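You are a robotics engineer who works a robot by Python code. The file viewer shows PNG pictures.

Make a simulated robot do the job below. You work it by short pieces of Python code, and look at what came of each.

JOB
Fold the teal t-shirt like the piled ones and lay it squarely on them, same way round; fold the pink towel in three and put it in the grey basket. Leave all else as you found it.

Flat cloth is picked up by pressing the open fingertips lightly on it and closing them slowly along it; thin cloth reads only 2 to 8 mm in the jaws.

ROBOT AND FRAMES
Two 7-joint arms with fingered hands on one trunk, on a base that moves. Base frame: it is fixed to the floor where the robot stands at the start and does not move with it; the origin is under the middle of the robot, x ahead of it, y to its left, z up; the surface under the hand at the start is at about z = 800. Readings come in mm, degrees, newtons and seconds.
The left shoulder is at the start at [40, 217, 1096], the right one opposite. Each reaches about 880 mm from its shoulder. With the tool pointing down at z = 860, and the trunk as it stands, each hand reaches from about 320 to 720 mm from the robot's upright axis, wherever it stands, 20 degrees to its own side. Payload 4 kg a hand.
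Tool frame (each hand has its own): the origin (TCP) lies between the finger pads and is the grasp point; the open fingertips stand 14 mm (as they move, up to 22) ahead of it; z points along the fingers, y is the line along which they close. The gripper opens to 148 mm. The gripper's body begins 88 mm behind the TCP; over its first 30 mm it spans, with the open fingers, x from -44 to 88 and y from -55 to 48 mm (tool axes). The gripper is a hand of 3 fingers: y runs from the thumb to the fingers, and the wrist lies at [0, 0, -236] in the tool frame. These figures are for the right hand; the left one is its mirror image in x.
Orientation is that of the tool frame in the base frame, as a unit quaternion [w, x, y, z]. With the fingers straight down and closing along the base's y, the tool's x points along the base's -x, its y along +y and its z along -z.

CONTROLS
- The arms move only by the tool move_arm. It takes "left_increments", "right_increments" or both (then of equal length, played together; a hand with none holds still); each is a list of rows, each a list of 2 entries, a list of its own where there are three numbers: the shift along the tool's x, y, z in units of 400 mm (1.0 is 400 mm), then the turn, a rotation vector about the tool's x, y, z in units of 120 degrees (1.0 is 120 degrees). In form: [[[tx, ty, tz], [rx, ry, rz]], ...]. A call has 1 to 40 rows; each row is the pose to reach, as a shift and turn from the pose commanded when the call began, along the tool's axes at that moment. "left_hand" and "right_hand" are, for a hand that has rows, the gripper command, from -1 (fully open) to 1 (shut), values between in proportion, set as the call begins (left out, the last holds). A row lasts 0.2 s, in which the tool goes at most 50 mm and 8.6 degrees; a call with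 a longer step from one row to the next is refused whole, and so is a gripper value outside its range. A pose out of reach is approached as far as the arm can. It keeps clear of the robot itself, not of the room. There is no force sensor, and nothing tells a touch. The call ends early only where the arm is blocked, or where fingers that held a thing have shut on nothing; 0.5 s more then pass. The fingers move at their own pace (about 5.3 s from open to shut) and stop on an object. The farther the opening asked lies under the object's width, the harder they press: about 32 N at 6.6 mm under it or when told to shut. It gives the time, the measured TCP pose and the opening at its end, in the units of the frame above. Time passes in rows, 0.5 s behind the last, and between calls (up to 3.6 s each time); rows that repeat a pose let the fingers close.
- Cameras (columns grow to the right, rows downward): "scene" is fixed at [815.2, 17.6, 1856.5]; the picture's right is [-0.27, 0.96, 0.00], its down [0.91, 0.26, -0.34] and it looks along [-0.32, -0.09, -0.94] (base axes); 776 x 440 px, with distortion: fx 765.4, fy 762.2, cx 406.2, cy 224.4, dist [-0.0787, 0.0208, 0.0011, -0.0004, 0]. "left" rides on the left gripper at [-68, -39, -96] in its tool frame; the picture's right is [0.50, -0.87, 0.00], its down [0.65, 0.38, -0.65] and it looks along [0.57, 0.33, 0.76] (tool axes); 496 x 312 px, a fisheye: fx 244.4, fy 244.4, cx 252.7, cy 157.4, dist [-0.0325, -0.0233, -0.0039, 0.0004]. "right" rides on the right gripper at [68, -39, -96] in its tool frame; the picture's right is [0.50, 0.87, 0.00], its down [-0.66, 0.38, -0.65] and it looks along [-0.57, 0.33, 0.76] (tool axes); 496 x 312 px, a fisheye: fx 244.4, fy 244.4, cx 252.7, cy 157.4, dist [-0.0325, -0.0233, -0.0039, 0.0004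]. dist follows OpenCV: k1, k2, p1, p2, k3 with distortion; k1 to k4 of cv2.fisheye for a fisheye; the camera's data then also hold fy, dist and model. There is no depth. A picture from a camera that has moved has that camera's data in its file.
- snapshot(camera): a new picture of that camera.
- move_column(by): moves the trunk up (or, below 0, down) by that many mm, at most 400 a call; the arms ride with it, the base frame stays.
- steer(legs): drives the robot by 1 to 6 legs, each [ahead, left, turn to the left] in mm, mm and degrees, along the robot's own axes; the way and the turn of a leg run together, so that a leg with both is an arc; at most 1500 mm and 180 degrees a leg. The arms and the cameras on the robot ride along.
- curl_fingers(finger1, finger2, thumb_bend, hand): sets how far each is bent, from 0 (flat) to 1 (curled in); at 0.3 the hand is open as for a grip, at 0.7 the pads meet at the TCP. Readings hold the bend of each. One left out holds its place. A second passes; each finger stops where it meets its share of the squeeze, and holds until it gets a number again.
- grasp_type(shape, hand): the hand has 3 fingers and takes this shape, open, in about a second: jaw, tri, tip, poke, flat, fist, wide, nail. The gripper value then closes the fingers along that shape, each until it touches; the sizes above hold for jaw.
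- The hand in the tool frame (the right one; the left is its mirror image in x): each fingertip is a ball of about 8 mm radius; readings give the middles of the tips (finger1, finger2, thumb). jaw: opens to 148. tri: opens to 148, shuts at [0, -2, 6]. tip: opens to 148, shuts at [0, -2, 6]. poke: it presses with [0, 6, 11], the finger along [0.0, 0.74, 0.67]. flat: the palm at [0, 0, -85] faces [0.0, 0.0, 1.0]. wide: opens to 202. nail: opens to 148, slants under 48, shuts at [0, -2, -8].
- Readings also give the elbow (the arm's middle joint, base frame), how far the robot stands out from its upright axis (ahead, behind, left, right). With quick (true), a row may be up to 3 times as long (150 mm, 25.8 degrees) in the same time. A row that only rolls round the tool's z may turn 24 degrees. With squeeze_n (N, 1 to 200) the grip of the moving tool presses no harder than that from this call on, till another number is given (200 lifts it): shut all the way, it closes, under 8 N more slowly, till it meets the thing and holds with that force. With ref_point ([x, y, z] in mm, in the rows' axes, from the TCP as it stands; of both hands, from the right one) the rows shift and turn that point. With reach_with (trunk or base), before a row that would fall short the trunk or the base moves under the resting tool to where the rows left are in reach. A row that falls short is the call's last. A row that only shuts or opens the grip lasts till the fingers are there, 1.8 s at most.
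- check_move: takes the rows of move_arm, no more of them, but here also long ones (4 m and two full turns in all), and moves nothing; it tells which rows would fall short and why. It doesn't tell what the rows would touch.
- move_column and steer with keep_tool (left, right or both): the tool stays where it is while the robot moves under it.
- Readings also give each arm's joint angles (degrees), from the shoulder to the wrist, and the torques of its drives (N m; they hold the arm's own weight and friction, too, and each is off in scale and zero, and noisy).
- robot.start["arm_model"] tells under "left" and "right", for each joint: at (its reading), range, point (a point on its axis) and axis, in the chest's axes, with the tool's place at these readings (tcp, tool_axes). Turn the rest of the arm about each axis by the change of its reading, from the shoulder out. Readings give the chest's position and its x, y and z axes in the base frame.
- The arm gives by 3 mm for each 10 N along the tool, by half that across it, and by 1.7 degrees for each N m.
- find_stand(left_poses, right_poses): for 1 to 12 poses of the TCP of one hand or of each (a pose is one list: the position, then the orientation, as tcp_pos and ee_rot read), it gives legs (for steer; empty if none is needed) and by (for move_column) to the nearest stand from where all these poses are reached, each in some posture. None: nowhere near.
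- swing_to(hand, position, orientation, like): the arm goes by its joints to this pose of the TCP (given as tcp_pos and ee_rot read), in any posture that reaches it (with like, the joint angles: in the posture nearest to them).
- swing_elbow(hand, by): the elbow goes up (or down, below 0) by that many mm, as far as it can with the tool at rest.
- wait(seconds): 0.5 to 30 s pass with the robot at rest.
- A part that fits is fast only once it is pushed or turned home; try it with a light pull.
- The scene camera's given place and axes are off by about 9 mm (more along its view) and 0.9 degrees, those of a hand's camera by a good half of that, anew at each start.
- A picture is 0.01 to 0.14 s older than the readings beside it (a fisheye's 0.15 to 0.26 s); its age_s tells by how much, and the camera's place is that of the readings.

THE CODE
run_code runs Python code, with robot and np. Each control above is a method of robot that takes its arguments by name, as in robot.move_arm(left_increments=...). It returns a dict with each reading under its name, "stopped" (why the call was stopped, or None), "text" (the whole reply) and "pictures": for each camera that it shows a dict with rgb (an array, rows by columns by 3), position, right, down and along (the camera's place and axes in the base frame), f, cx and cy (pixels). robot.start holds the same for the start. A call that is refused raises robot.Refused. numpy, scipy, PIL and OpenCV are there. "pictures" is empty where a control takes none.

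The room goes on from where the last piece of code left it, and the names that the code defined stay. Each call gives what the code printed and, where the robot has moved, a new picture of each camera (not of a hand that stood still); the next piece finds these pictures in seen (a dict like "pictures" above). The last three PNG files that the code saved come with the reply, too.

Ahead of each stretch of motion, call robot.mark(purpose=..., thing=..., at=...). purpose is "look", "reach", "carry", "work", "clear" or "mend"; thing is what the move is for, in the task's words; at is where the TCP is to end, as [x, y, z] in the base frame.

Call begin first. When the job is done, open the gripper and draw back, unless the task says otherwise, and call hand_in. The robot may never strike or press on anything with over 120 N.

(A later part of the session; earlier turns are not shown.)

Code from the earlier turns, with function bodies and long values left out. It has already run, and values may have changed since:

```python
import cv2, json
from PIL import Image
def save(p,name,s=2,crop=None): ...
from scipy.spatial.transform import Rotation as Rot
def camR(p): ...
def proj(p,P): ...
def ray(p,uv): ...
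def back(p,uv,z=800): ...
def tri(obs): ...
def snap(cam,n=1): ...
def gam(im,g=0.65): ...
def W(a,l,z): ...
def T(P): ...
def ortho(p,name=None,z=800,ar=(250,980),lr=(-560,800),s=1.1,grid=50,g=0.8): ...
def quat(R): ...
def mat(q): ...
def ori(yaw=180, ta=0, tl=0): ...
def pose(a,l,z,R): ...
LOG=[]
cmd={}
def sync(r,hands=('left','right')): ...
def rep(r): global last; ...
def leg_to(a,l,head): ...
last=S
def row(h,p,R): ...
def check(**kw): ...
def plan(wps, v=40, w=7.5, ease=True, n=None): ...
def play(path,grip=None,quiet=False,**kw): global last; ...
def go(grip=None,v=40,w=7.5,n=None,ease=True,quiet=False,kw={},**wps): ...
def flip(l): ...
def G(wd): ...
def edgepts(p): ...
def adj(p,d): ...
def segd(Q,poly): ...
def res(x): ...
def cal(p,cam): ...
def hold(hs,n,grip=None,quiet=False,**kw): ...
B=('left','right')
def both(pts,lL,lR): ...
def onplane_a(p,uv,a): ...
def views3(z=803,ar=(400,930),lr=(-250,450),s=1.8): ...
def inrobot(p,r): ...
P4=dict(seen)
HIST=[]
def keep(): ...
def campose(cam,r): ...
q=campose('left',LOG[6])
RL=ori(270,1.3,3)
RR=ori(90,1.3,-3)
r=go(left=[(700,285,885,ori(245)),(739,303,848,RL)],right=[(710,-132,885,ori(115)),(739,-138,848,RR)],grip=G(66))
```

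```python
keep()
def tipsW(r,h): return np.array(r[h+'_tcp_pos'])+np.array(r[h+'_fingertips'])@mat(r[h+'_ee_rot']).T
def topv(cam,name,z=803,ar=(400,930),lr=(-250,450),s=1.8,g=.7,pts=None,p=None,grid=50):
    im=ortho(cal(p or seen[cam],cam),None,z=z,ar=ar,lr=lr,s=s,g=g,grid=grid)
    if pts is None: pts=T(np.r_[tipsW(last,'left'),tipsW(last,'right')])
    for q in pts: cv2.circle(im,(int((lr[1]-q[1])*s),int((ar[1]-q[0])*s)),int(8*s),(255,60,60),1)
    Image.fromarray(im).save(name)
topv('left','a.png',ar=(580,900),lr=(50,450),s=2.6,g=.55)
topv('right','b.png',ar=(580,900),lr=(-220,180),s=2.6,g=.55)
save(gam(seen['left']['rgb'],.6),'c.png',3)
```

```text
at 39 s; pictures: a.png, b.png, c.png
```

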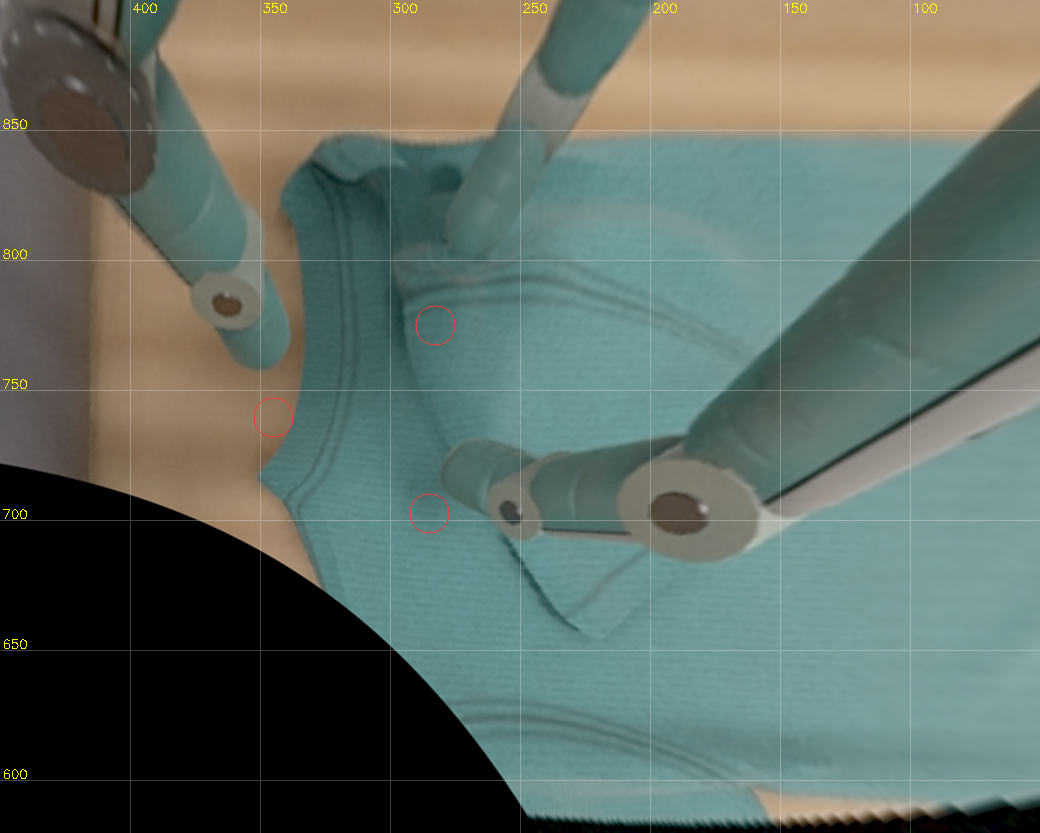

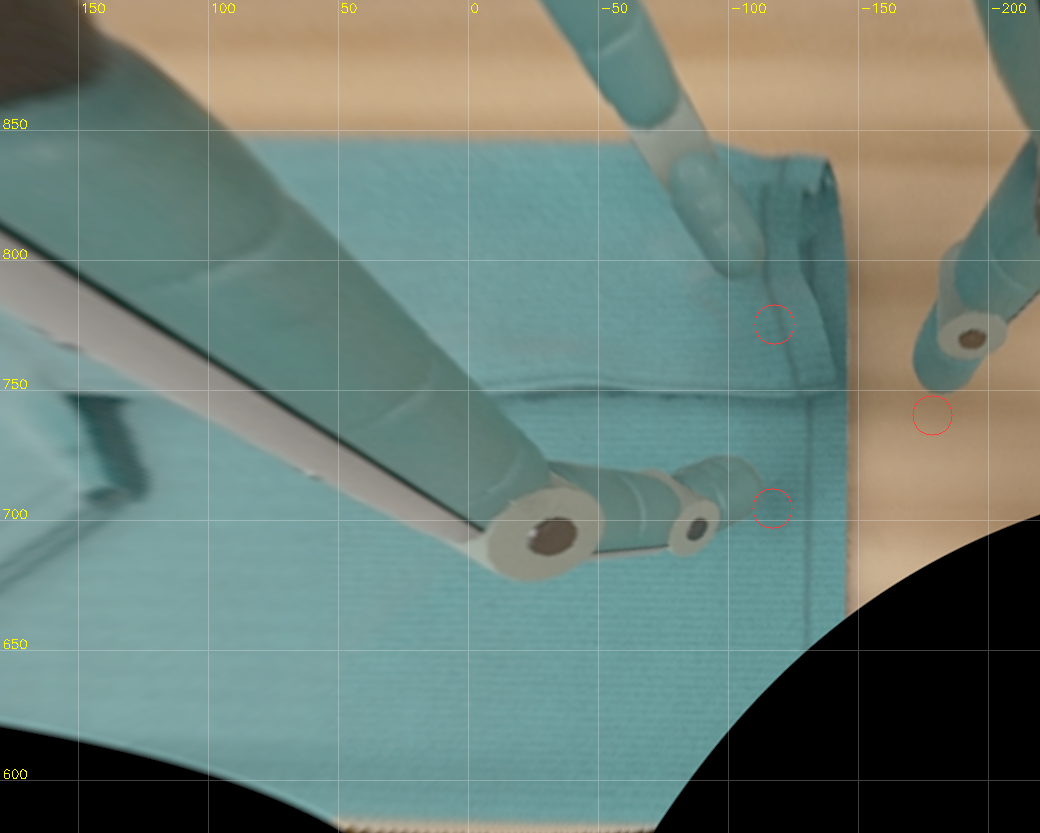

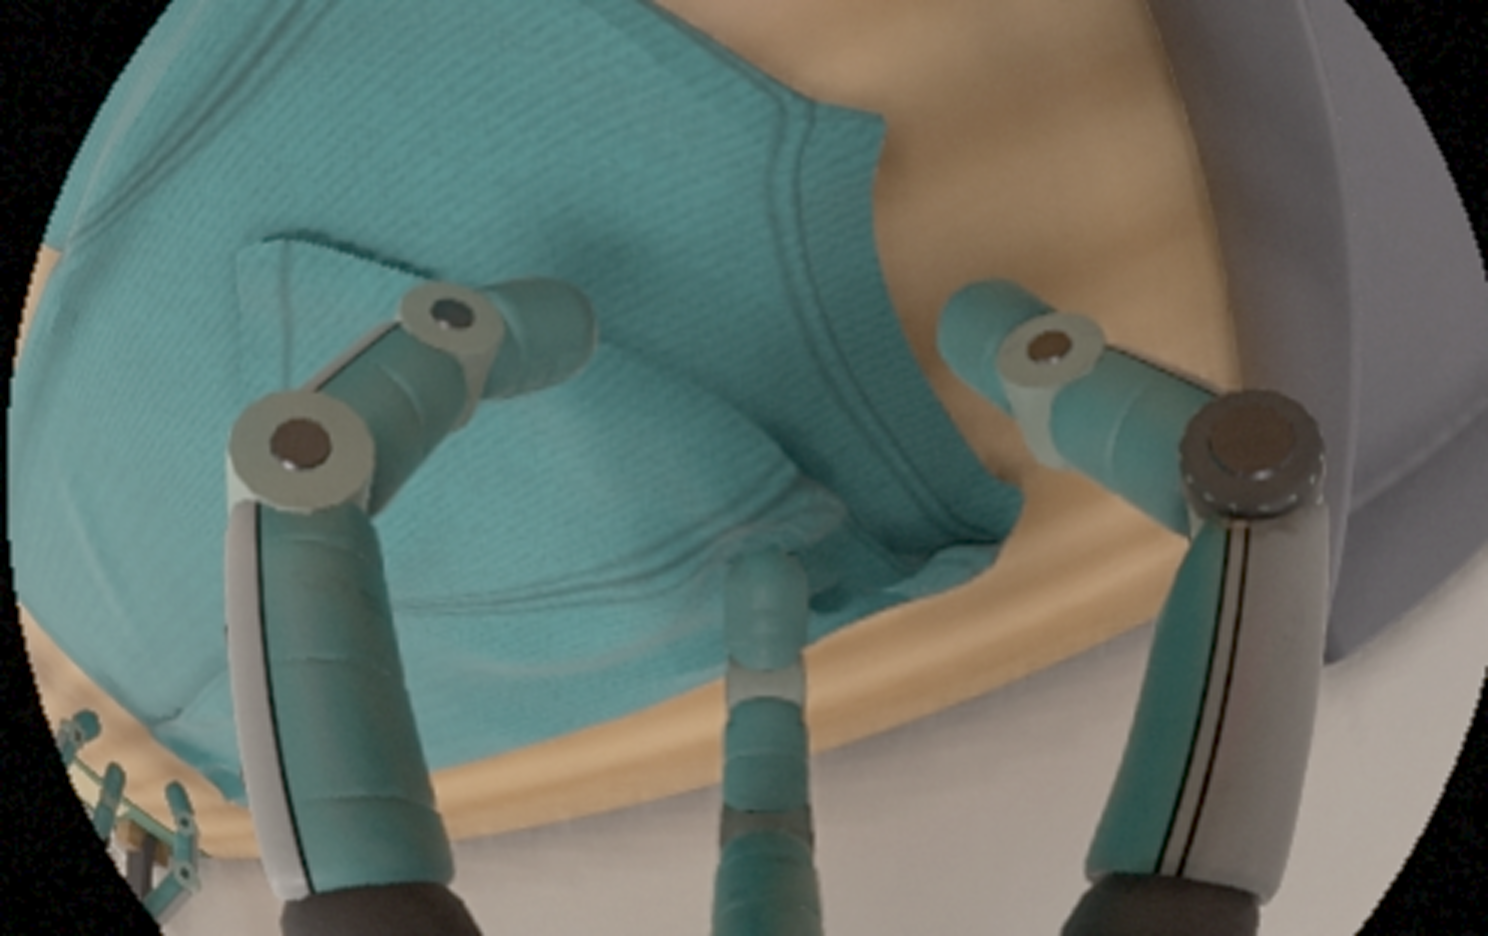

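```python
RL=ori(264,1.3,3)
check(left=[(734,299,813,RL),(761,299,814,RL)],right=[(734,-135,813,RR),(761,-165,814,RR)])
r=go(left=[(734,299,828,RL),(734,299,813.5,RL)],right=[(734,-135,828,RR),(734,-135,813.5,RR)],v=[15,6],ease=False)
def rerr(r,h): return T(Rot.from_matrix(mat(r[h+'_ee_rot'])@cmd[h][1].T).as_rotvec(degrees=True)).round(2)
for h in B: print(h,rerr(r,h),T(tipsW(r,h)).round(1).tolist())
```

```text
every row is in reach
left fingertips at the last pose, as now bent (base frame): [[776.0, 29.0, 806.0], [841.0, -3.0, 808.0], [835.0, 69.0, 810.0]]
right fingertips at the last pose, as now bent (base frame): [[637.0, -377.0, 806.0], [703.0, -400.0, 808.0], [650.0, -446.0, 810.0]]
t 40.4 stopped None base [109.6, 77.2, -19.3] chest z 1095.4
  left [733.8 299.1 817. ] err [-0.2  0.1  3.5] 0.5 w 67.1 bend [0.52, 0.52, 0.52] tips [[696.0, 284.0, 810.0], [767.0, 276.0, 810.0], [739.0, 340.0, 812.0]]
     j [84.3, 18.5, -85.1, 51.3, -133.8, 107.9, 82.2] tq [19.33, -1.24, 3.52, -0.36, -0.19, -0.2, 0.03] elb [ 473.  413. 1064.]
  right [ 734.9 -134.3  817.4] err [0.9 0.7 3.9] 0.5 w 66.0 bend [0.53, 0.53, 0.52] tips [[700.0, -114.0, 809.0], [769.0, -115.0, 812.0], [735.0, -175.0, 813.0]]
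     j [84.3, 23.2, -84.8, 50.8, -133.4, 107.7, 83.0] tq [24.95, 0.43, 4.02, -1.18, -0.09, -0.13, -0.22] elb [ 464. -224. 1064.]
left [-0.4  -0.24 -0.03] [[695.8, 284.4, 810.1], [767.5, 276.1, 809.9], [738.8, 340.2, 812.5]]
right [ 0.44 -0.06  0.08] [[699.8, -114.1, 809.5], [769.3, -114.6, 812.3], [735.4, -175.4, 813.1]]
at 40 s; pictures: scene, right, left
```

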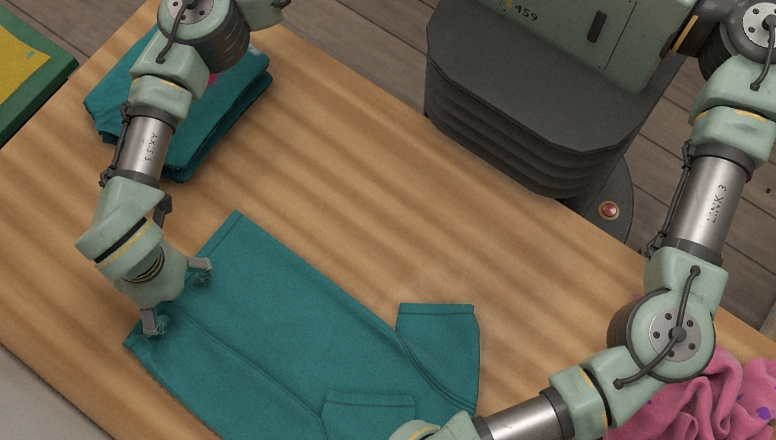

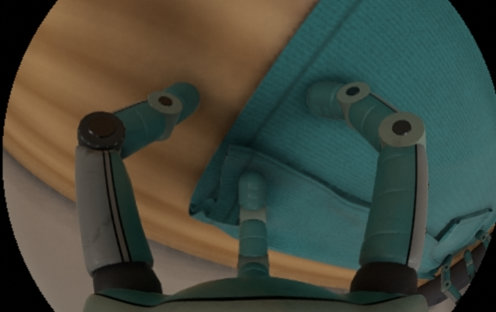

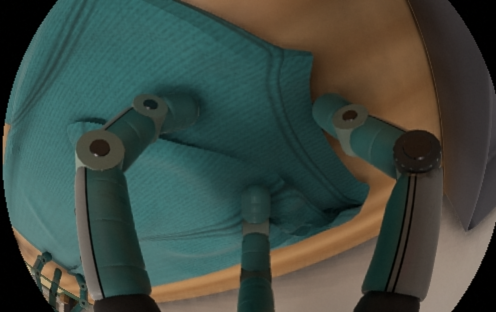

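```python
keep()
r=go(left=[(748,304,813.8,RL)],right=[(747,-142,813.8,RR)],grip=G(96),n=5,ease=False)
for h in B: print(h,rerr(r,h),T(tipsW(r,h)).round(1).tolist())
```

```text
t 42.0 stopped None base [109.6, 77.2, -19.3] chest z 1095.3
  left [747.3 303.7 817.2] err [-0.7 -0.3  3.4] 0.6 w 105.4 bend [0.4, 0.42, 0.43] tips [[690.0, 278.0, 808.0], [796.0, 268.0, 811.0], [753.0, 360.0, 813.0]]
     j [84.8, 15.5, -85.4, 42.9, -132.8, 107.2, 77.1] tq [20.74, -1.16, 2.83, -0.65, -0.85, -0.3, 0.1] elb [ 478.  394. 1066.]
  right [ 747.5 -139.7  817.3] err [0.5 2.3 3.5] 0.8 w 105.3 bend [0.4, 0.42, 0.43] tips [[692.0, -108.0, 811.0], [800.0, -110.0, 811.0], [748.0, -196.0, 814.0]]
     j [84.7, 20.4, -85.0, 42.7, -132.3, 106.9, 78.1] tq [26.06, 1.7, 3.16, -1.14, -0.85, -0.22, -0.17] elb [ 470. -207. 1066.]
left [-0.54 -0.02 -0.14] [[689.6, 277.5, 808.2], [796.4, 268.4, 810.8], [753.3, 360.3, 813.3]]
right [0.74 0.22 0.19] [[692.1, -107.8, 810.9], [799.5, -109.8, 810.8], [748.4, -196.0, 813.7]]
at 42 s; pictures: scene, right, left
```

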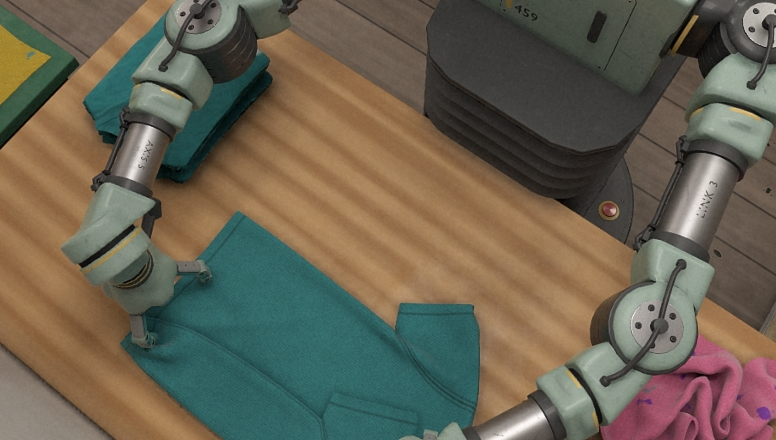

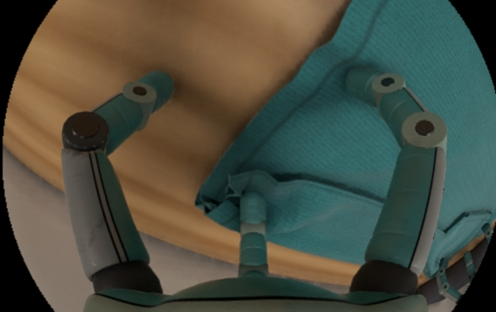

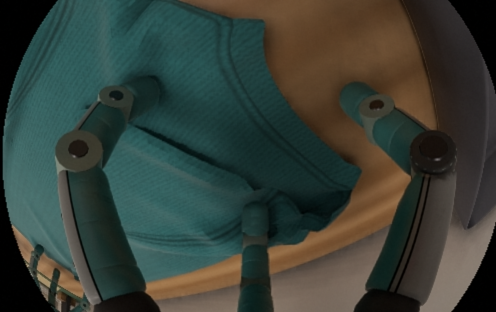

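```python
keep()
topv('left','a.png',ar=(580,900),lr=(50,450),s=2.6,g=.55)
topv('right','b.png',ar=(580,900),lr=(-220,180),s=2.6,g=.55)
topv('scene','c.png',ar=(480,900),lr=(-220,380),s=2.2,g=.6)
```

```text
at 42 s; pictures: a.png, b.png, c.png
```

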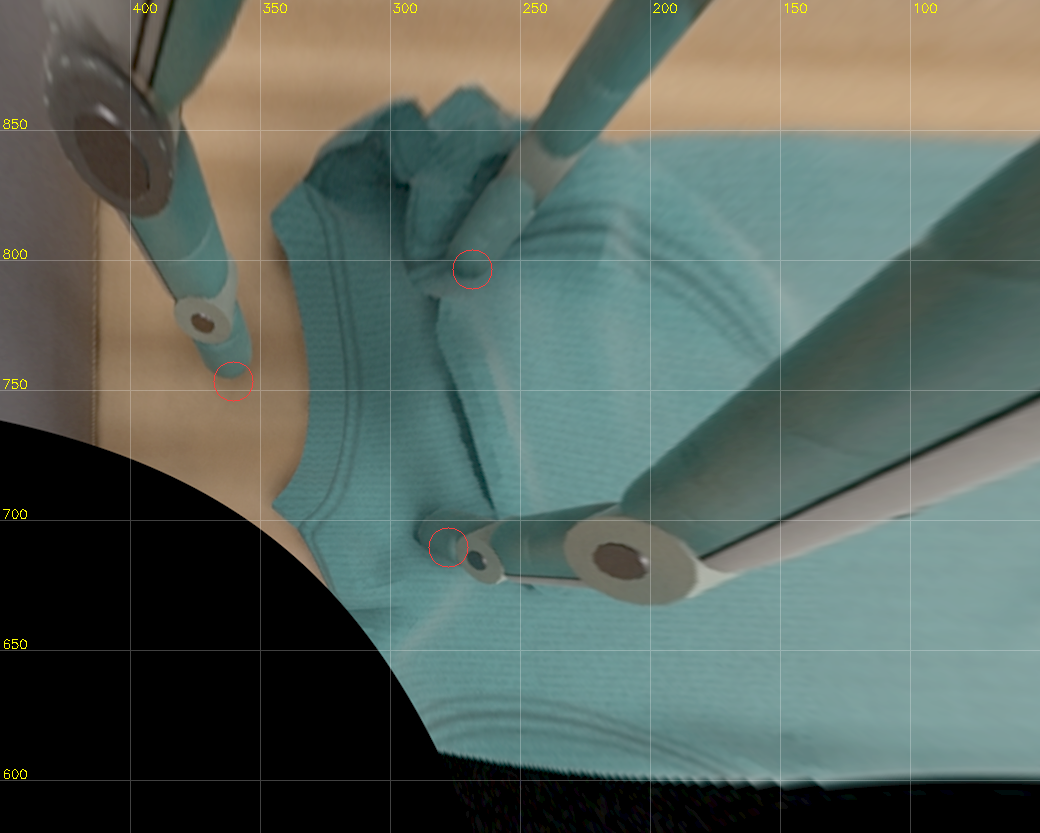

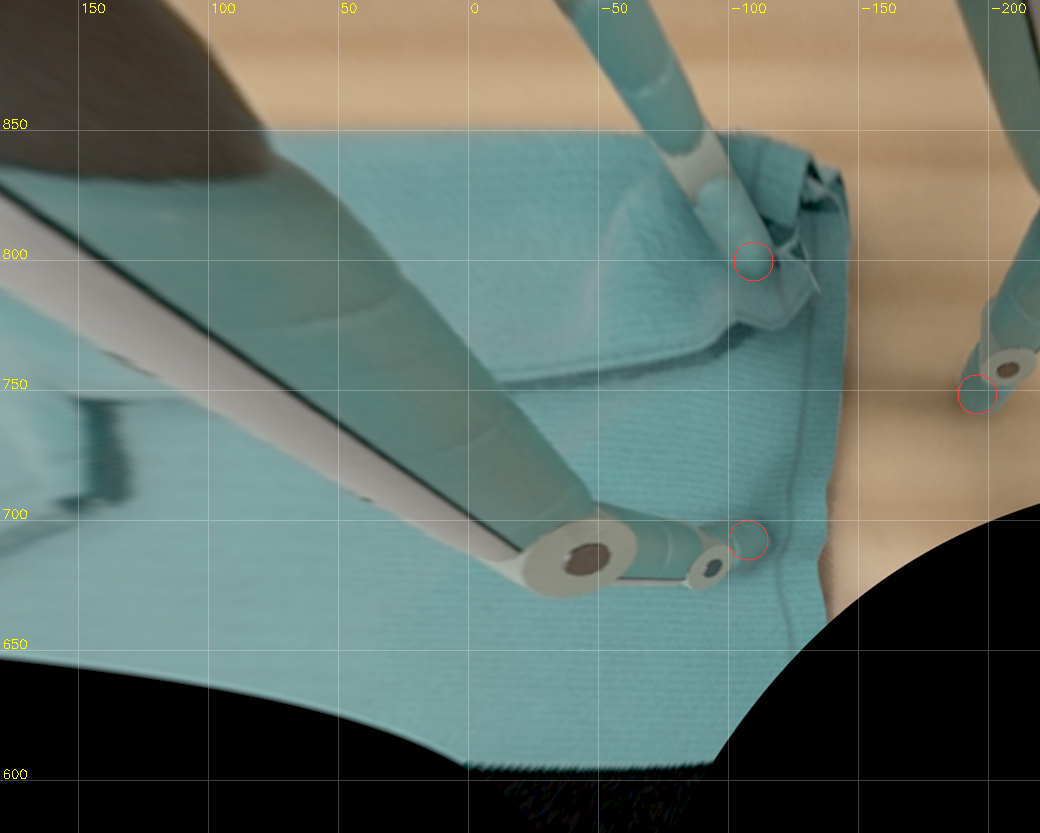

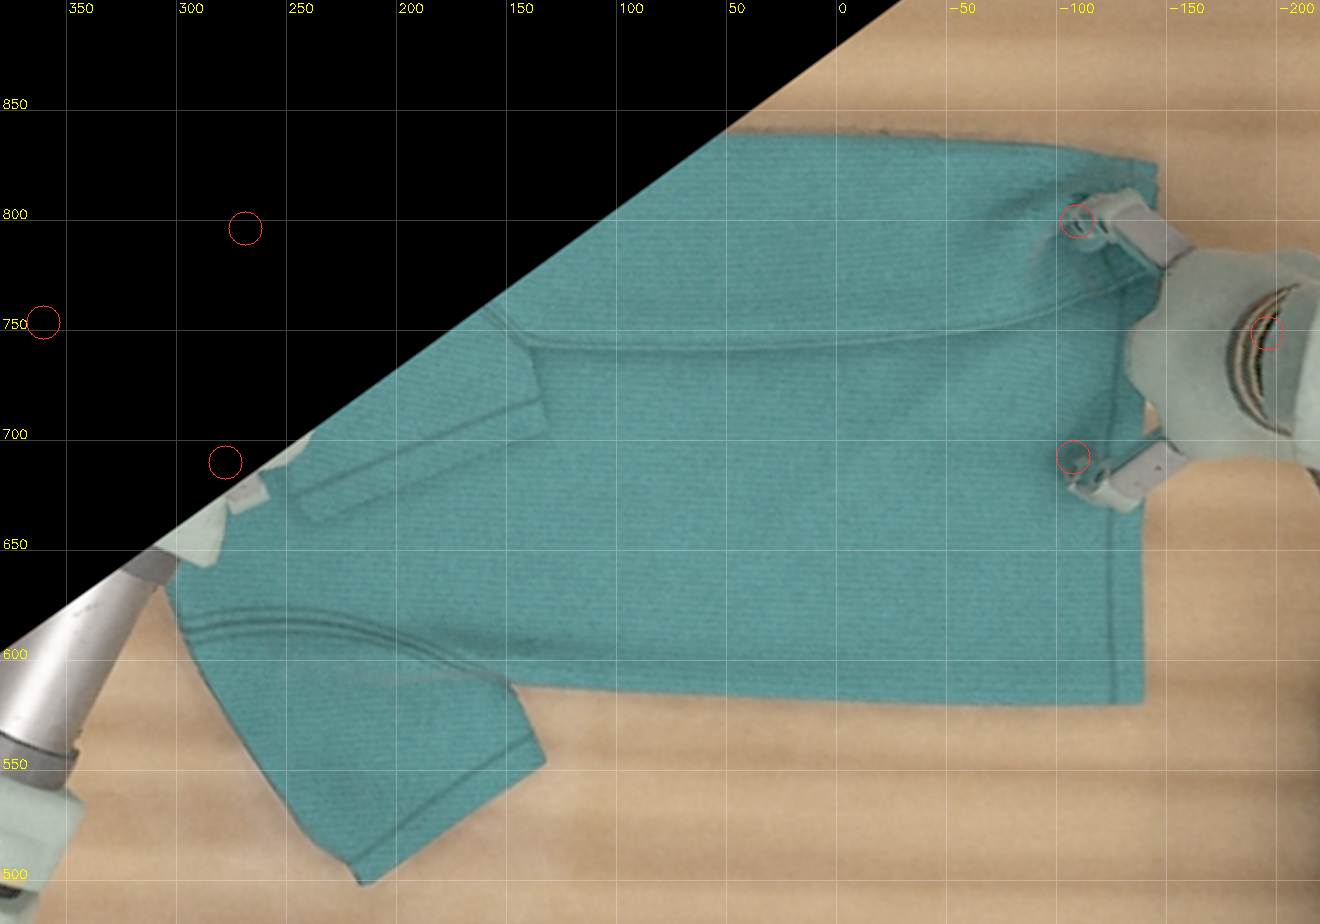

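```python
YL,YR=270,90
def o2(t): return ori(YL,t),ori(YR,t)
def two(rows): return dict(left=[(a,l,z,ori(YL,t)) for a,l,z,_,_,_,t in rows],right=[(a,l,z,ori(YR,t)) for _,_,_,a,l,z,t in rows])
appr=[(745,300,850,745,-140,850,0),(640,262,865,670,-122,865,0),(548,232,840,607,-107,840,0),(548,232,812,607,-107,812,0)]
up=[(560,232,870,619,-105,870,3),(660,262,980,719,-75,980,20),(770,292,1110,829,-45,1110,42),(785,298,1280,844,-39,1280,60)]
down=[(620,268,1125,679,-69,1125,35),(480,240,980,539,-97,980,12),(410,225,920,425,-115,865,0),(470,217,870,440,-120,845,0),(512,217,825,448,-122,825,0)]
check(**two(appr+up+down));
```

```text
every row is in reach
left fingertips at the last pose, as now bent (base frame): [[502.0, 26.0, 819.0], [592.0, -6.0, 819.0], [573.0, 89.0, 819.0]]
right fingertips at the last pose, as now bent (base frame): [[347.0, -222.0, 818.0], [435.0, -253.0, 819.0], [364.0, -316.0, 819.0]]
at 43 s; pictures: scene, right, left
```

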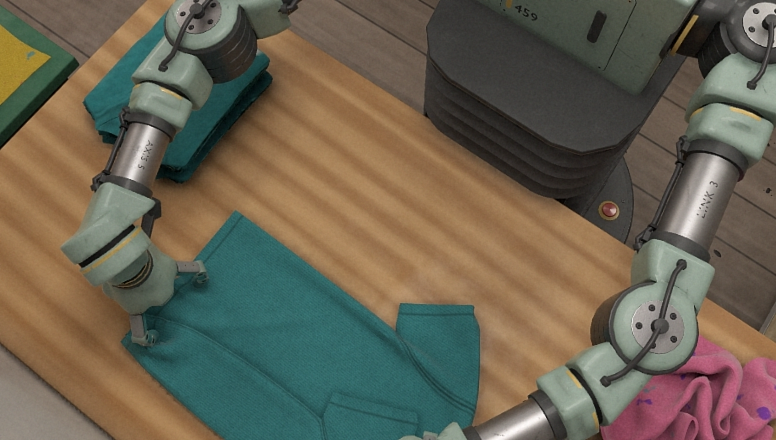

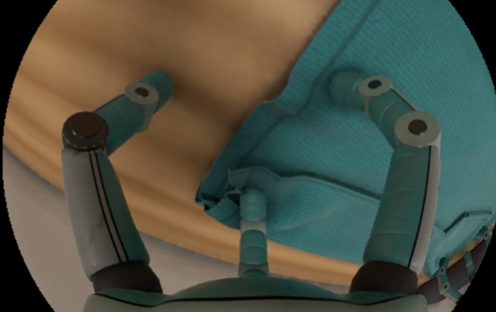

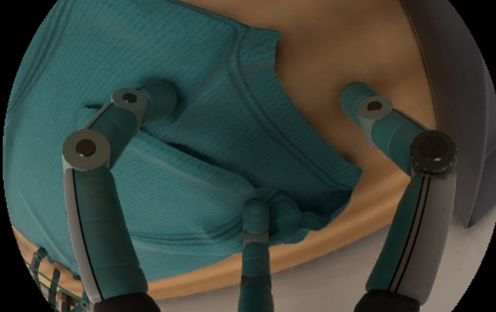

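```python
robot.mark(purpose='mend',thing='teal t-shirt',at=W(548,232,815).tolist())
pth=plan(two(appr[:3]),v=[18,30,25])
play({h:pth[h][:2] for h in B},quiet=True)
r=play({h:pth[h][2:] for h in B},grip=G(44))
```

```text
t 48.1 stopped None base [109.6, 77.2, -19.3] chest z 1091.8
  left [547.9 232.8 840.1] err [-0.1  0.8  0.1] 0.1 w 43.0 bend [0.58, 0.59, 0.58] tips [[522.0, 218.0, 835.0], [573.0, 219.0, 834.0], [548.0, 261.0, 835.0]]
     j [79.4, 31.4, -77.8, 107.7, -139.5, 122.7, 122.3] tq [19.23, -0.5, 6.23, -0.08, -0.02, -0.15, 0.02] elb [ 441.  490. 1039.]
  right [ 606.5 -106.6  840.2] err [-0.5  0.4  0.2] 0.3 w 44.6 bend [0.58, 0.58, 0.58] tips [[580.0, -92.0, 834.0], [632.0, -91.0, 834.0], [607.0, -137.0, 835.0]]
     j [82.5, 39.2, -80.6, 94.9, -134.6, 116.7, 105.7] tq [26.52, 0.81, 7.09, -0.78, -0.02, -0.02, -0.21] elb [ 418. -316. 1058.]
at 48 s; pictures: scene, right, left
```

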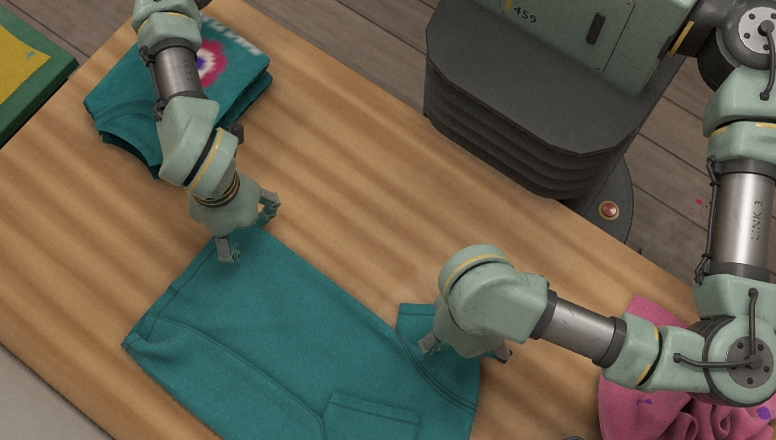

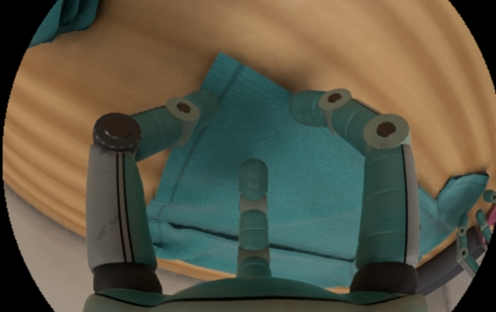

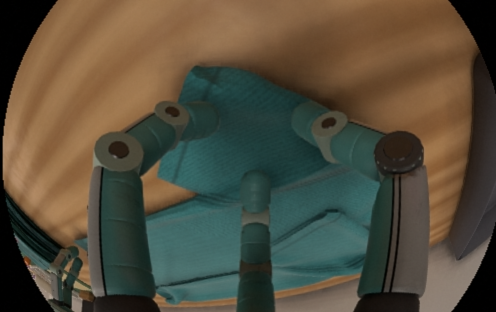

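```python
keep()
topv('left','a.png',ar=(450,900),lr=(50,450),s=2.,g=.6)
topv('right','b.png',ar=(520,900),lr=(-220,180),s=2.,g=.6)
```

```text
at 48 s; pictures: a.png, b.png
```

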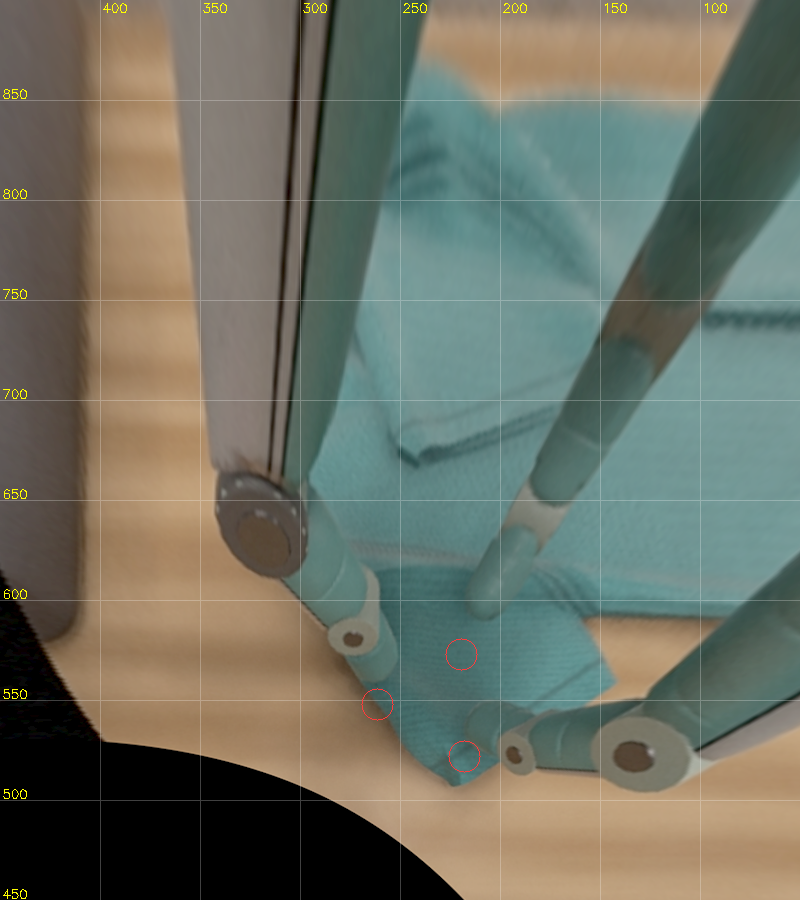

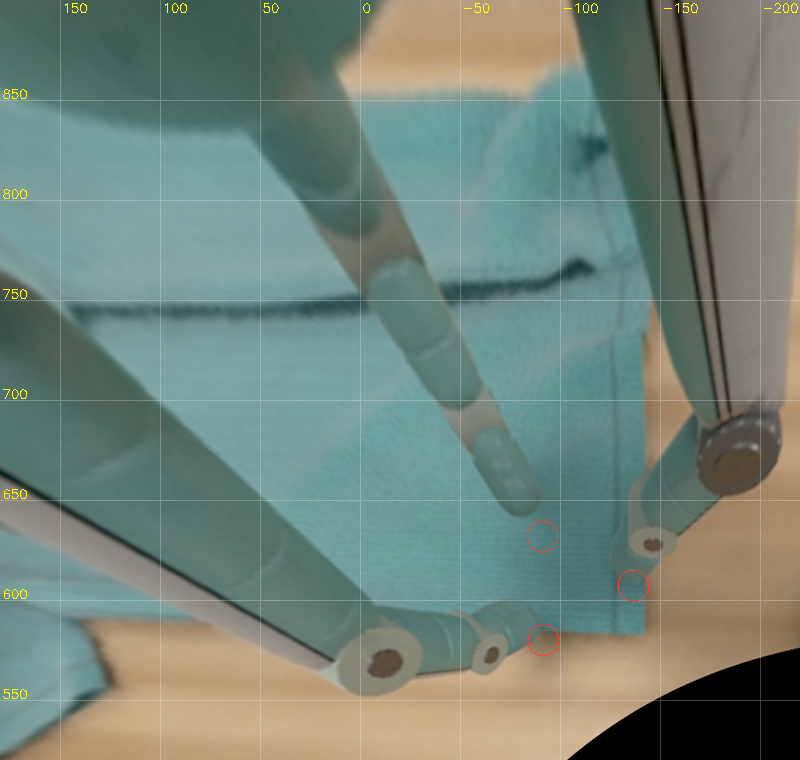

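```python
r=go(**two([(548,230,824,611,-108,824,0),(548,230,812.5,611,-108,812.5,0)]),v=[16,6],ease=False)
r=hold(B,2,grip=1)
```

```text
t 49.2 stopped None base [109.6, 77.2, -19.3] chest z 1092.0
  left [547.7 230.5 815.1] err [-0.3  0.5  2.6] 0.3 w 44.1 bend [0.59, 0.59, 0.58] tips [[522.0, 216.0, 810.0], [574.0, 217.0, 809.0], [548.0, 261.0, 809.0]]
     j [76.4, 31.1, -78.4, 107.0, -141.2, 120.2, 123.2] tq [15.93, -0.45, 4.19, -0.53, -0.16, -0.12, 0.05] elb [ 439.  489. 1022.]
  right [ 611.1 -107.6  815.6] err [0.1 0.4 3.1] 0.3 w 45.2 bend [0.58, 0.58, 0.58] tips [[584.0, -93.0, 810.0], [637.0, -94.0, 809.0], [612.0, -138.0, 810.0]]
     j [79.6, 38.7, -80.7, 93.2, -135.7, 113.7, 106.0] tq [21.28, 0.97, 4.76, -0.72, 0.12, 0.06, -0.28] elb [ 418. -313. 1043.]
t 52.1 stopped None base [109.6, 77.2, -19.3] chest z 1091.9
  left [547.6 230.5 815.1] err [-0.4  0.5  2.6] 0.2 w 2.6 bend [0.69, 0.69, 0.7] tips [[539.0, 223.0, 809.0], [556.0, 224.0, 810.0], [548.0, 236.0, 809.0]]
     j [76.5, 31.1, -78.5, 106.9, -141.2, 120.2, 123.1] tq [16.09, -0.37, 4.29, -0.34, -0.47, -0.18, 0.09] elb [ 439.  489. 1022.]
  right [ 611.2 -106.9  816.2] err [0.2 1.1 3.7] 0.2 w 0.9 bend [0.69, 0.69, 0.7] tips [[604.0, -101.0, 810.0], [620.0, -100.0, 811.0], [611.0, -114.0, 810.0]]
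     j [79.7, 38.6, -80.7, 93.1, -135.6, 113.8, 105.8] tq [20.48, 1.87, 4.62, -0.46, -0.05, 0.08, -0.17] elb [ 419. -312. 1043.]
at 52 s; pictures: scene, right, left
```

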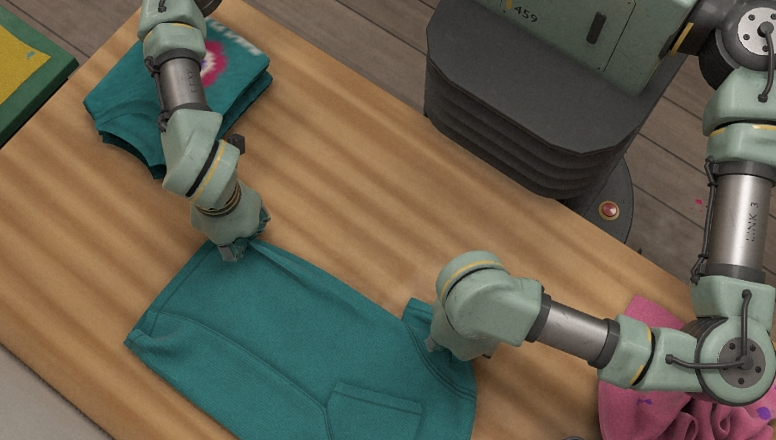

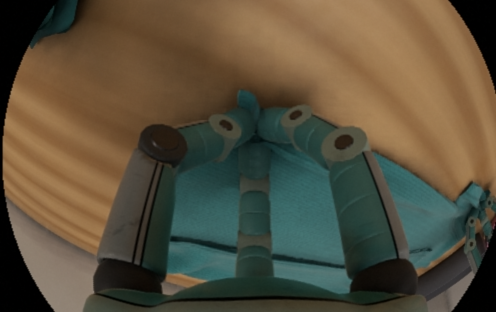

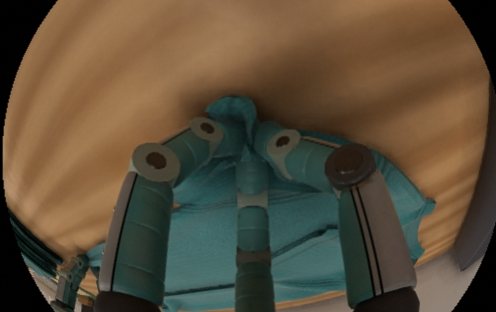

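```python
keep()
up=[(560,230,865,622,-105,865,3),(650,256,980,712,-79,980,20),(750,280,1110,812,-55,1110,42)]
r=go(**two(up),v=[15,30,30])
```

```text
t 56.7 stopped None base [109.6, 77.2, -19.3] chest z 1096.0
  left [ 749.   281.1 1110. ] err [-1.   1.1 -0. ] 0.2 w 2.5 bend [0.69, 0.69, 0.7] tips [[746.0, 274.0, 1100.0], [759.0, 275.0, 1112.0], [753.0, 287.0, 1106.0]]
     j [103.6, 31.5, -75.5, 88.9, -148.4, 106.8, 110.8] tq [20.38, -1.52, 6.43, -1.52, -1.01, -0.46, 0.08] elb [ 434.  491. 1181.]
  right [ 811.4  -54.8 1109.5] err [-0.6  0.2 -0.5] 0.3 w 0.9 bend [0.69, 0.69, 0.7] tips [[810.0, -49.0, 1100.0], [822.0, -48.0, 1111.0], [816.0, -62.0, 1105.0]]
     j [102.6, 23.5, -75.3, 69.7, -146.8, 99.3, 104.1] tq [29.49, 0.5, 6.66, -1.2, -0.71, -0.46, -0.24] elb [ 455. -226. 1180.]
at 57 s; pictures: scene, right, left
```

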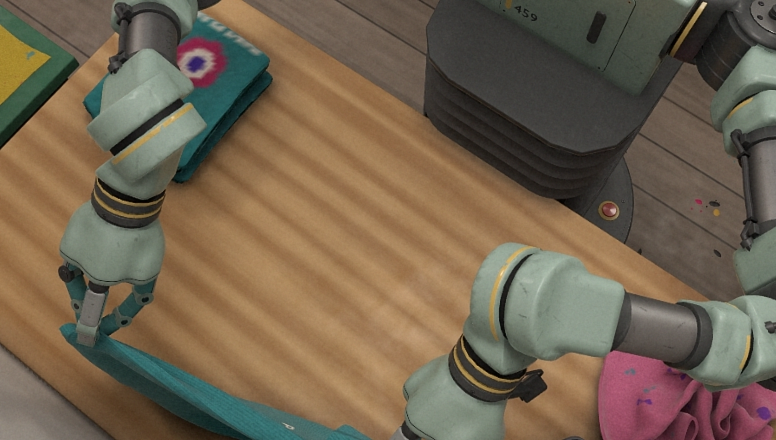

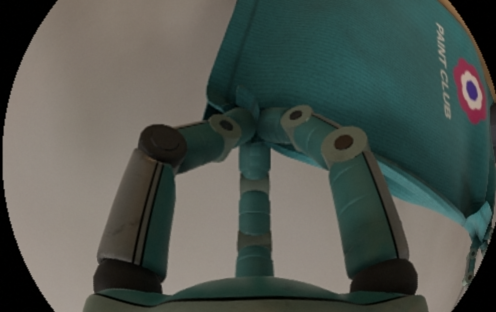

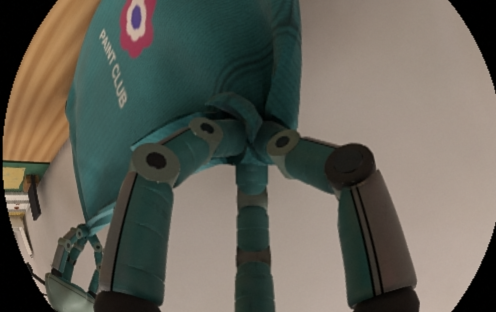

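```python
keep()
r=go(**two([(762,286,1200,824,-49,1200,50),(775,290,1290,837,-45,1290,56)]),v=25)
```

```text
t 59.5 stopped None base [109.6, 77.2, -19.3] chest z 1095.0
  left [ 774.2  291.5 1290.2] err [-0.8  1.5  0.2] 0.3 w 2.5 bend [0.69, 0.69, 0.7] tips [[774.0, 284.0, 1279.0], [783.0, 285.0, 1294.0], [779.0, 297.0, 1287.0]]
     j [118.9, 25.9, -75.6, 70.6, -144.6, 100.6, 102.0] tq [19.2, -2.4, 5.08, -1.48, -1.17, -0.61, 0.11] elb [ 414.  459. 1267.]
  right [ 836.1  -44.1 1289.8] err [-0.9  0.9 -0.2] 0.1 w 0.9 bend [0.69, 0.69, 0.7] tips [[837.0, -38.0, 1280.0], [846.0, -37.0, 1294.0], [841.0, -51.0, 1286.0]]
     j [117.6, 13.9, -75.4, 47.2, -142.3, 91.0, 95.8] tq [28.42, 0.58, 4.51, -1.66, -0.79, -0.59, -0.23] elb [ 436. -167. 1270.]
at 60 s; pictures: scene, right, left
```

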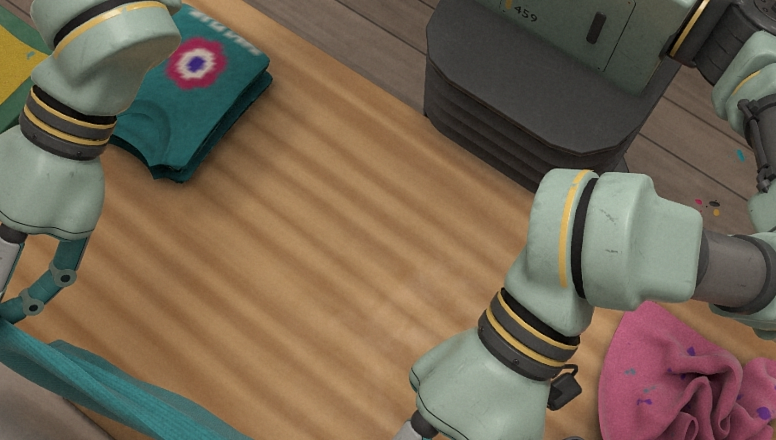

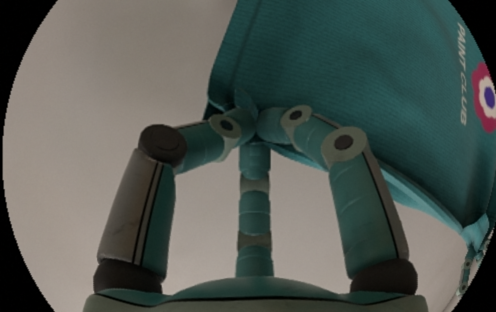

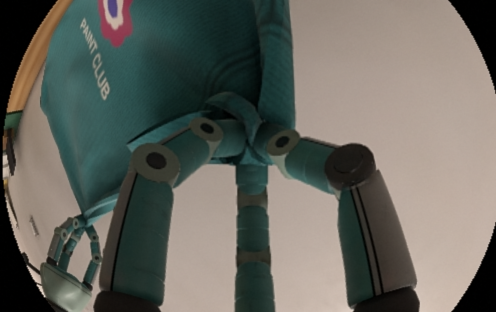

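```python
keep()
def ln(h,t,a0=283): return (a0+0.986*h,214+0.167*h,806+h,a0+62+0.986*h,-122+0.167*h,806+h,t)
down=[(745,286,1272,807,-50,1272,53),ln(400,42),ln(300,28),ln(190,12)]
check(**two(down+[(400,225,915,412,-116,860,0),(470,217,870,430,-120,840,0)]))
r=go(**two(down),v=[18,28,28,28])
```

```text
every row is in reach
left fingertips at the last pose, as now bent (base frame): [[504.0, 46.0, 864.0], [520.0, 41.0, 865.0], [517.0, 56.0, 864.0]]
right fingertips at the last pose, as now bent (base frame): [[361.0, -247.0, 833.0], [376.0, -253.0, 833.0], [364.0, -262.0, 833.0]]
t 64.6 stopped None base [109.6, 77.2, -19.3] chest z 1095.0
  left [469.2 246.  995.3] err [-1.2  0.3 -0.7] 0.2 w 2.5 bend [0.69, 0.7, 0.7] tips [[461.0, 239.0, 988.0], [478.0, 240.0, 992.0], [471.0, 252.0, 990.0]]
     j [100.3, 36.2, -72.8, 130.3, -127.3, 129.5, 138.5] tq [16.37, -1.01, 4.9, -3.02, -0.29, -0.14, 0.05] elb [ 424.  517. 1160.]
  right [531.2 -91.  995.3] err [-1.1 -0.8 -0.7] 0.2 w 0.9 bend [0.69, 0.69, 0.7] tips [[525.0, -85.0, 988.0], [541.0, -84.0, 992.0], [533.0, -98.0, 989.0]]
     j [102.4, 45.3, -79.4, 119.7, -127.5, 123.4, 122.0] tq [22.4, -1.67, 6.64, -3.63, -0.28, -0.03, -0.26] elb [ 389. -347. 1161.]
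at 65 s; pictures: scene, right, left
```

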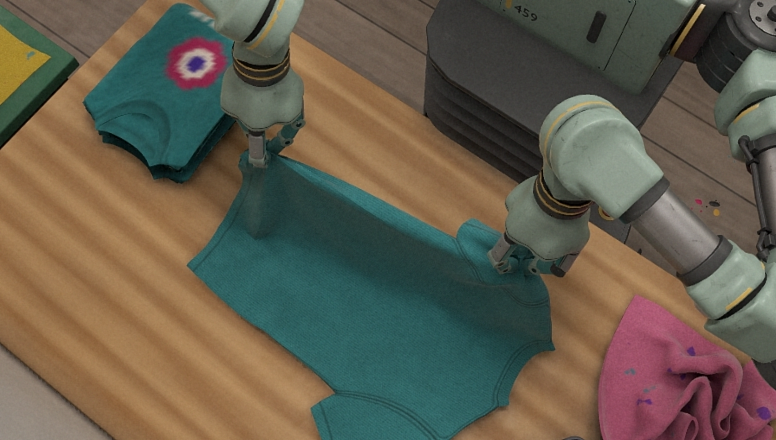

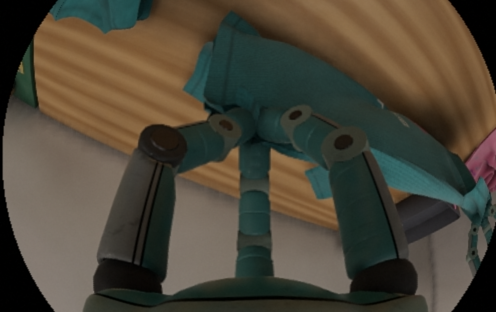

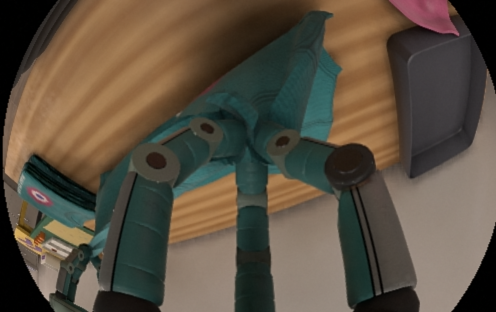

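```python
keep()
topv('scene','a.png',ar=(330,850),lr=(-220,430),s=2.2,g=.65)
topv('left','b.png',ar=(330,930),lr=(-220,750),s=1.5,g=.65)
topv('right','c.png',ar=(330,930),lr=(-520,430),s=1.5,g=.65)
```

```text
at 65 s; pictures: a.png, b.png, c.png
```

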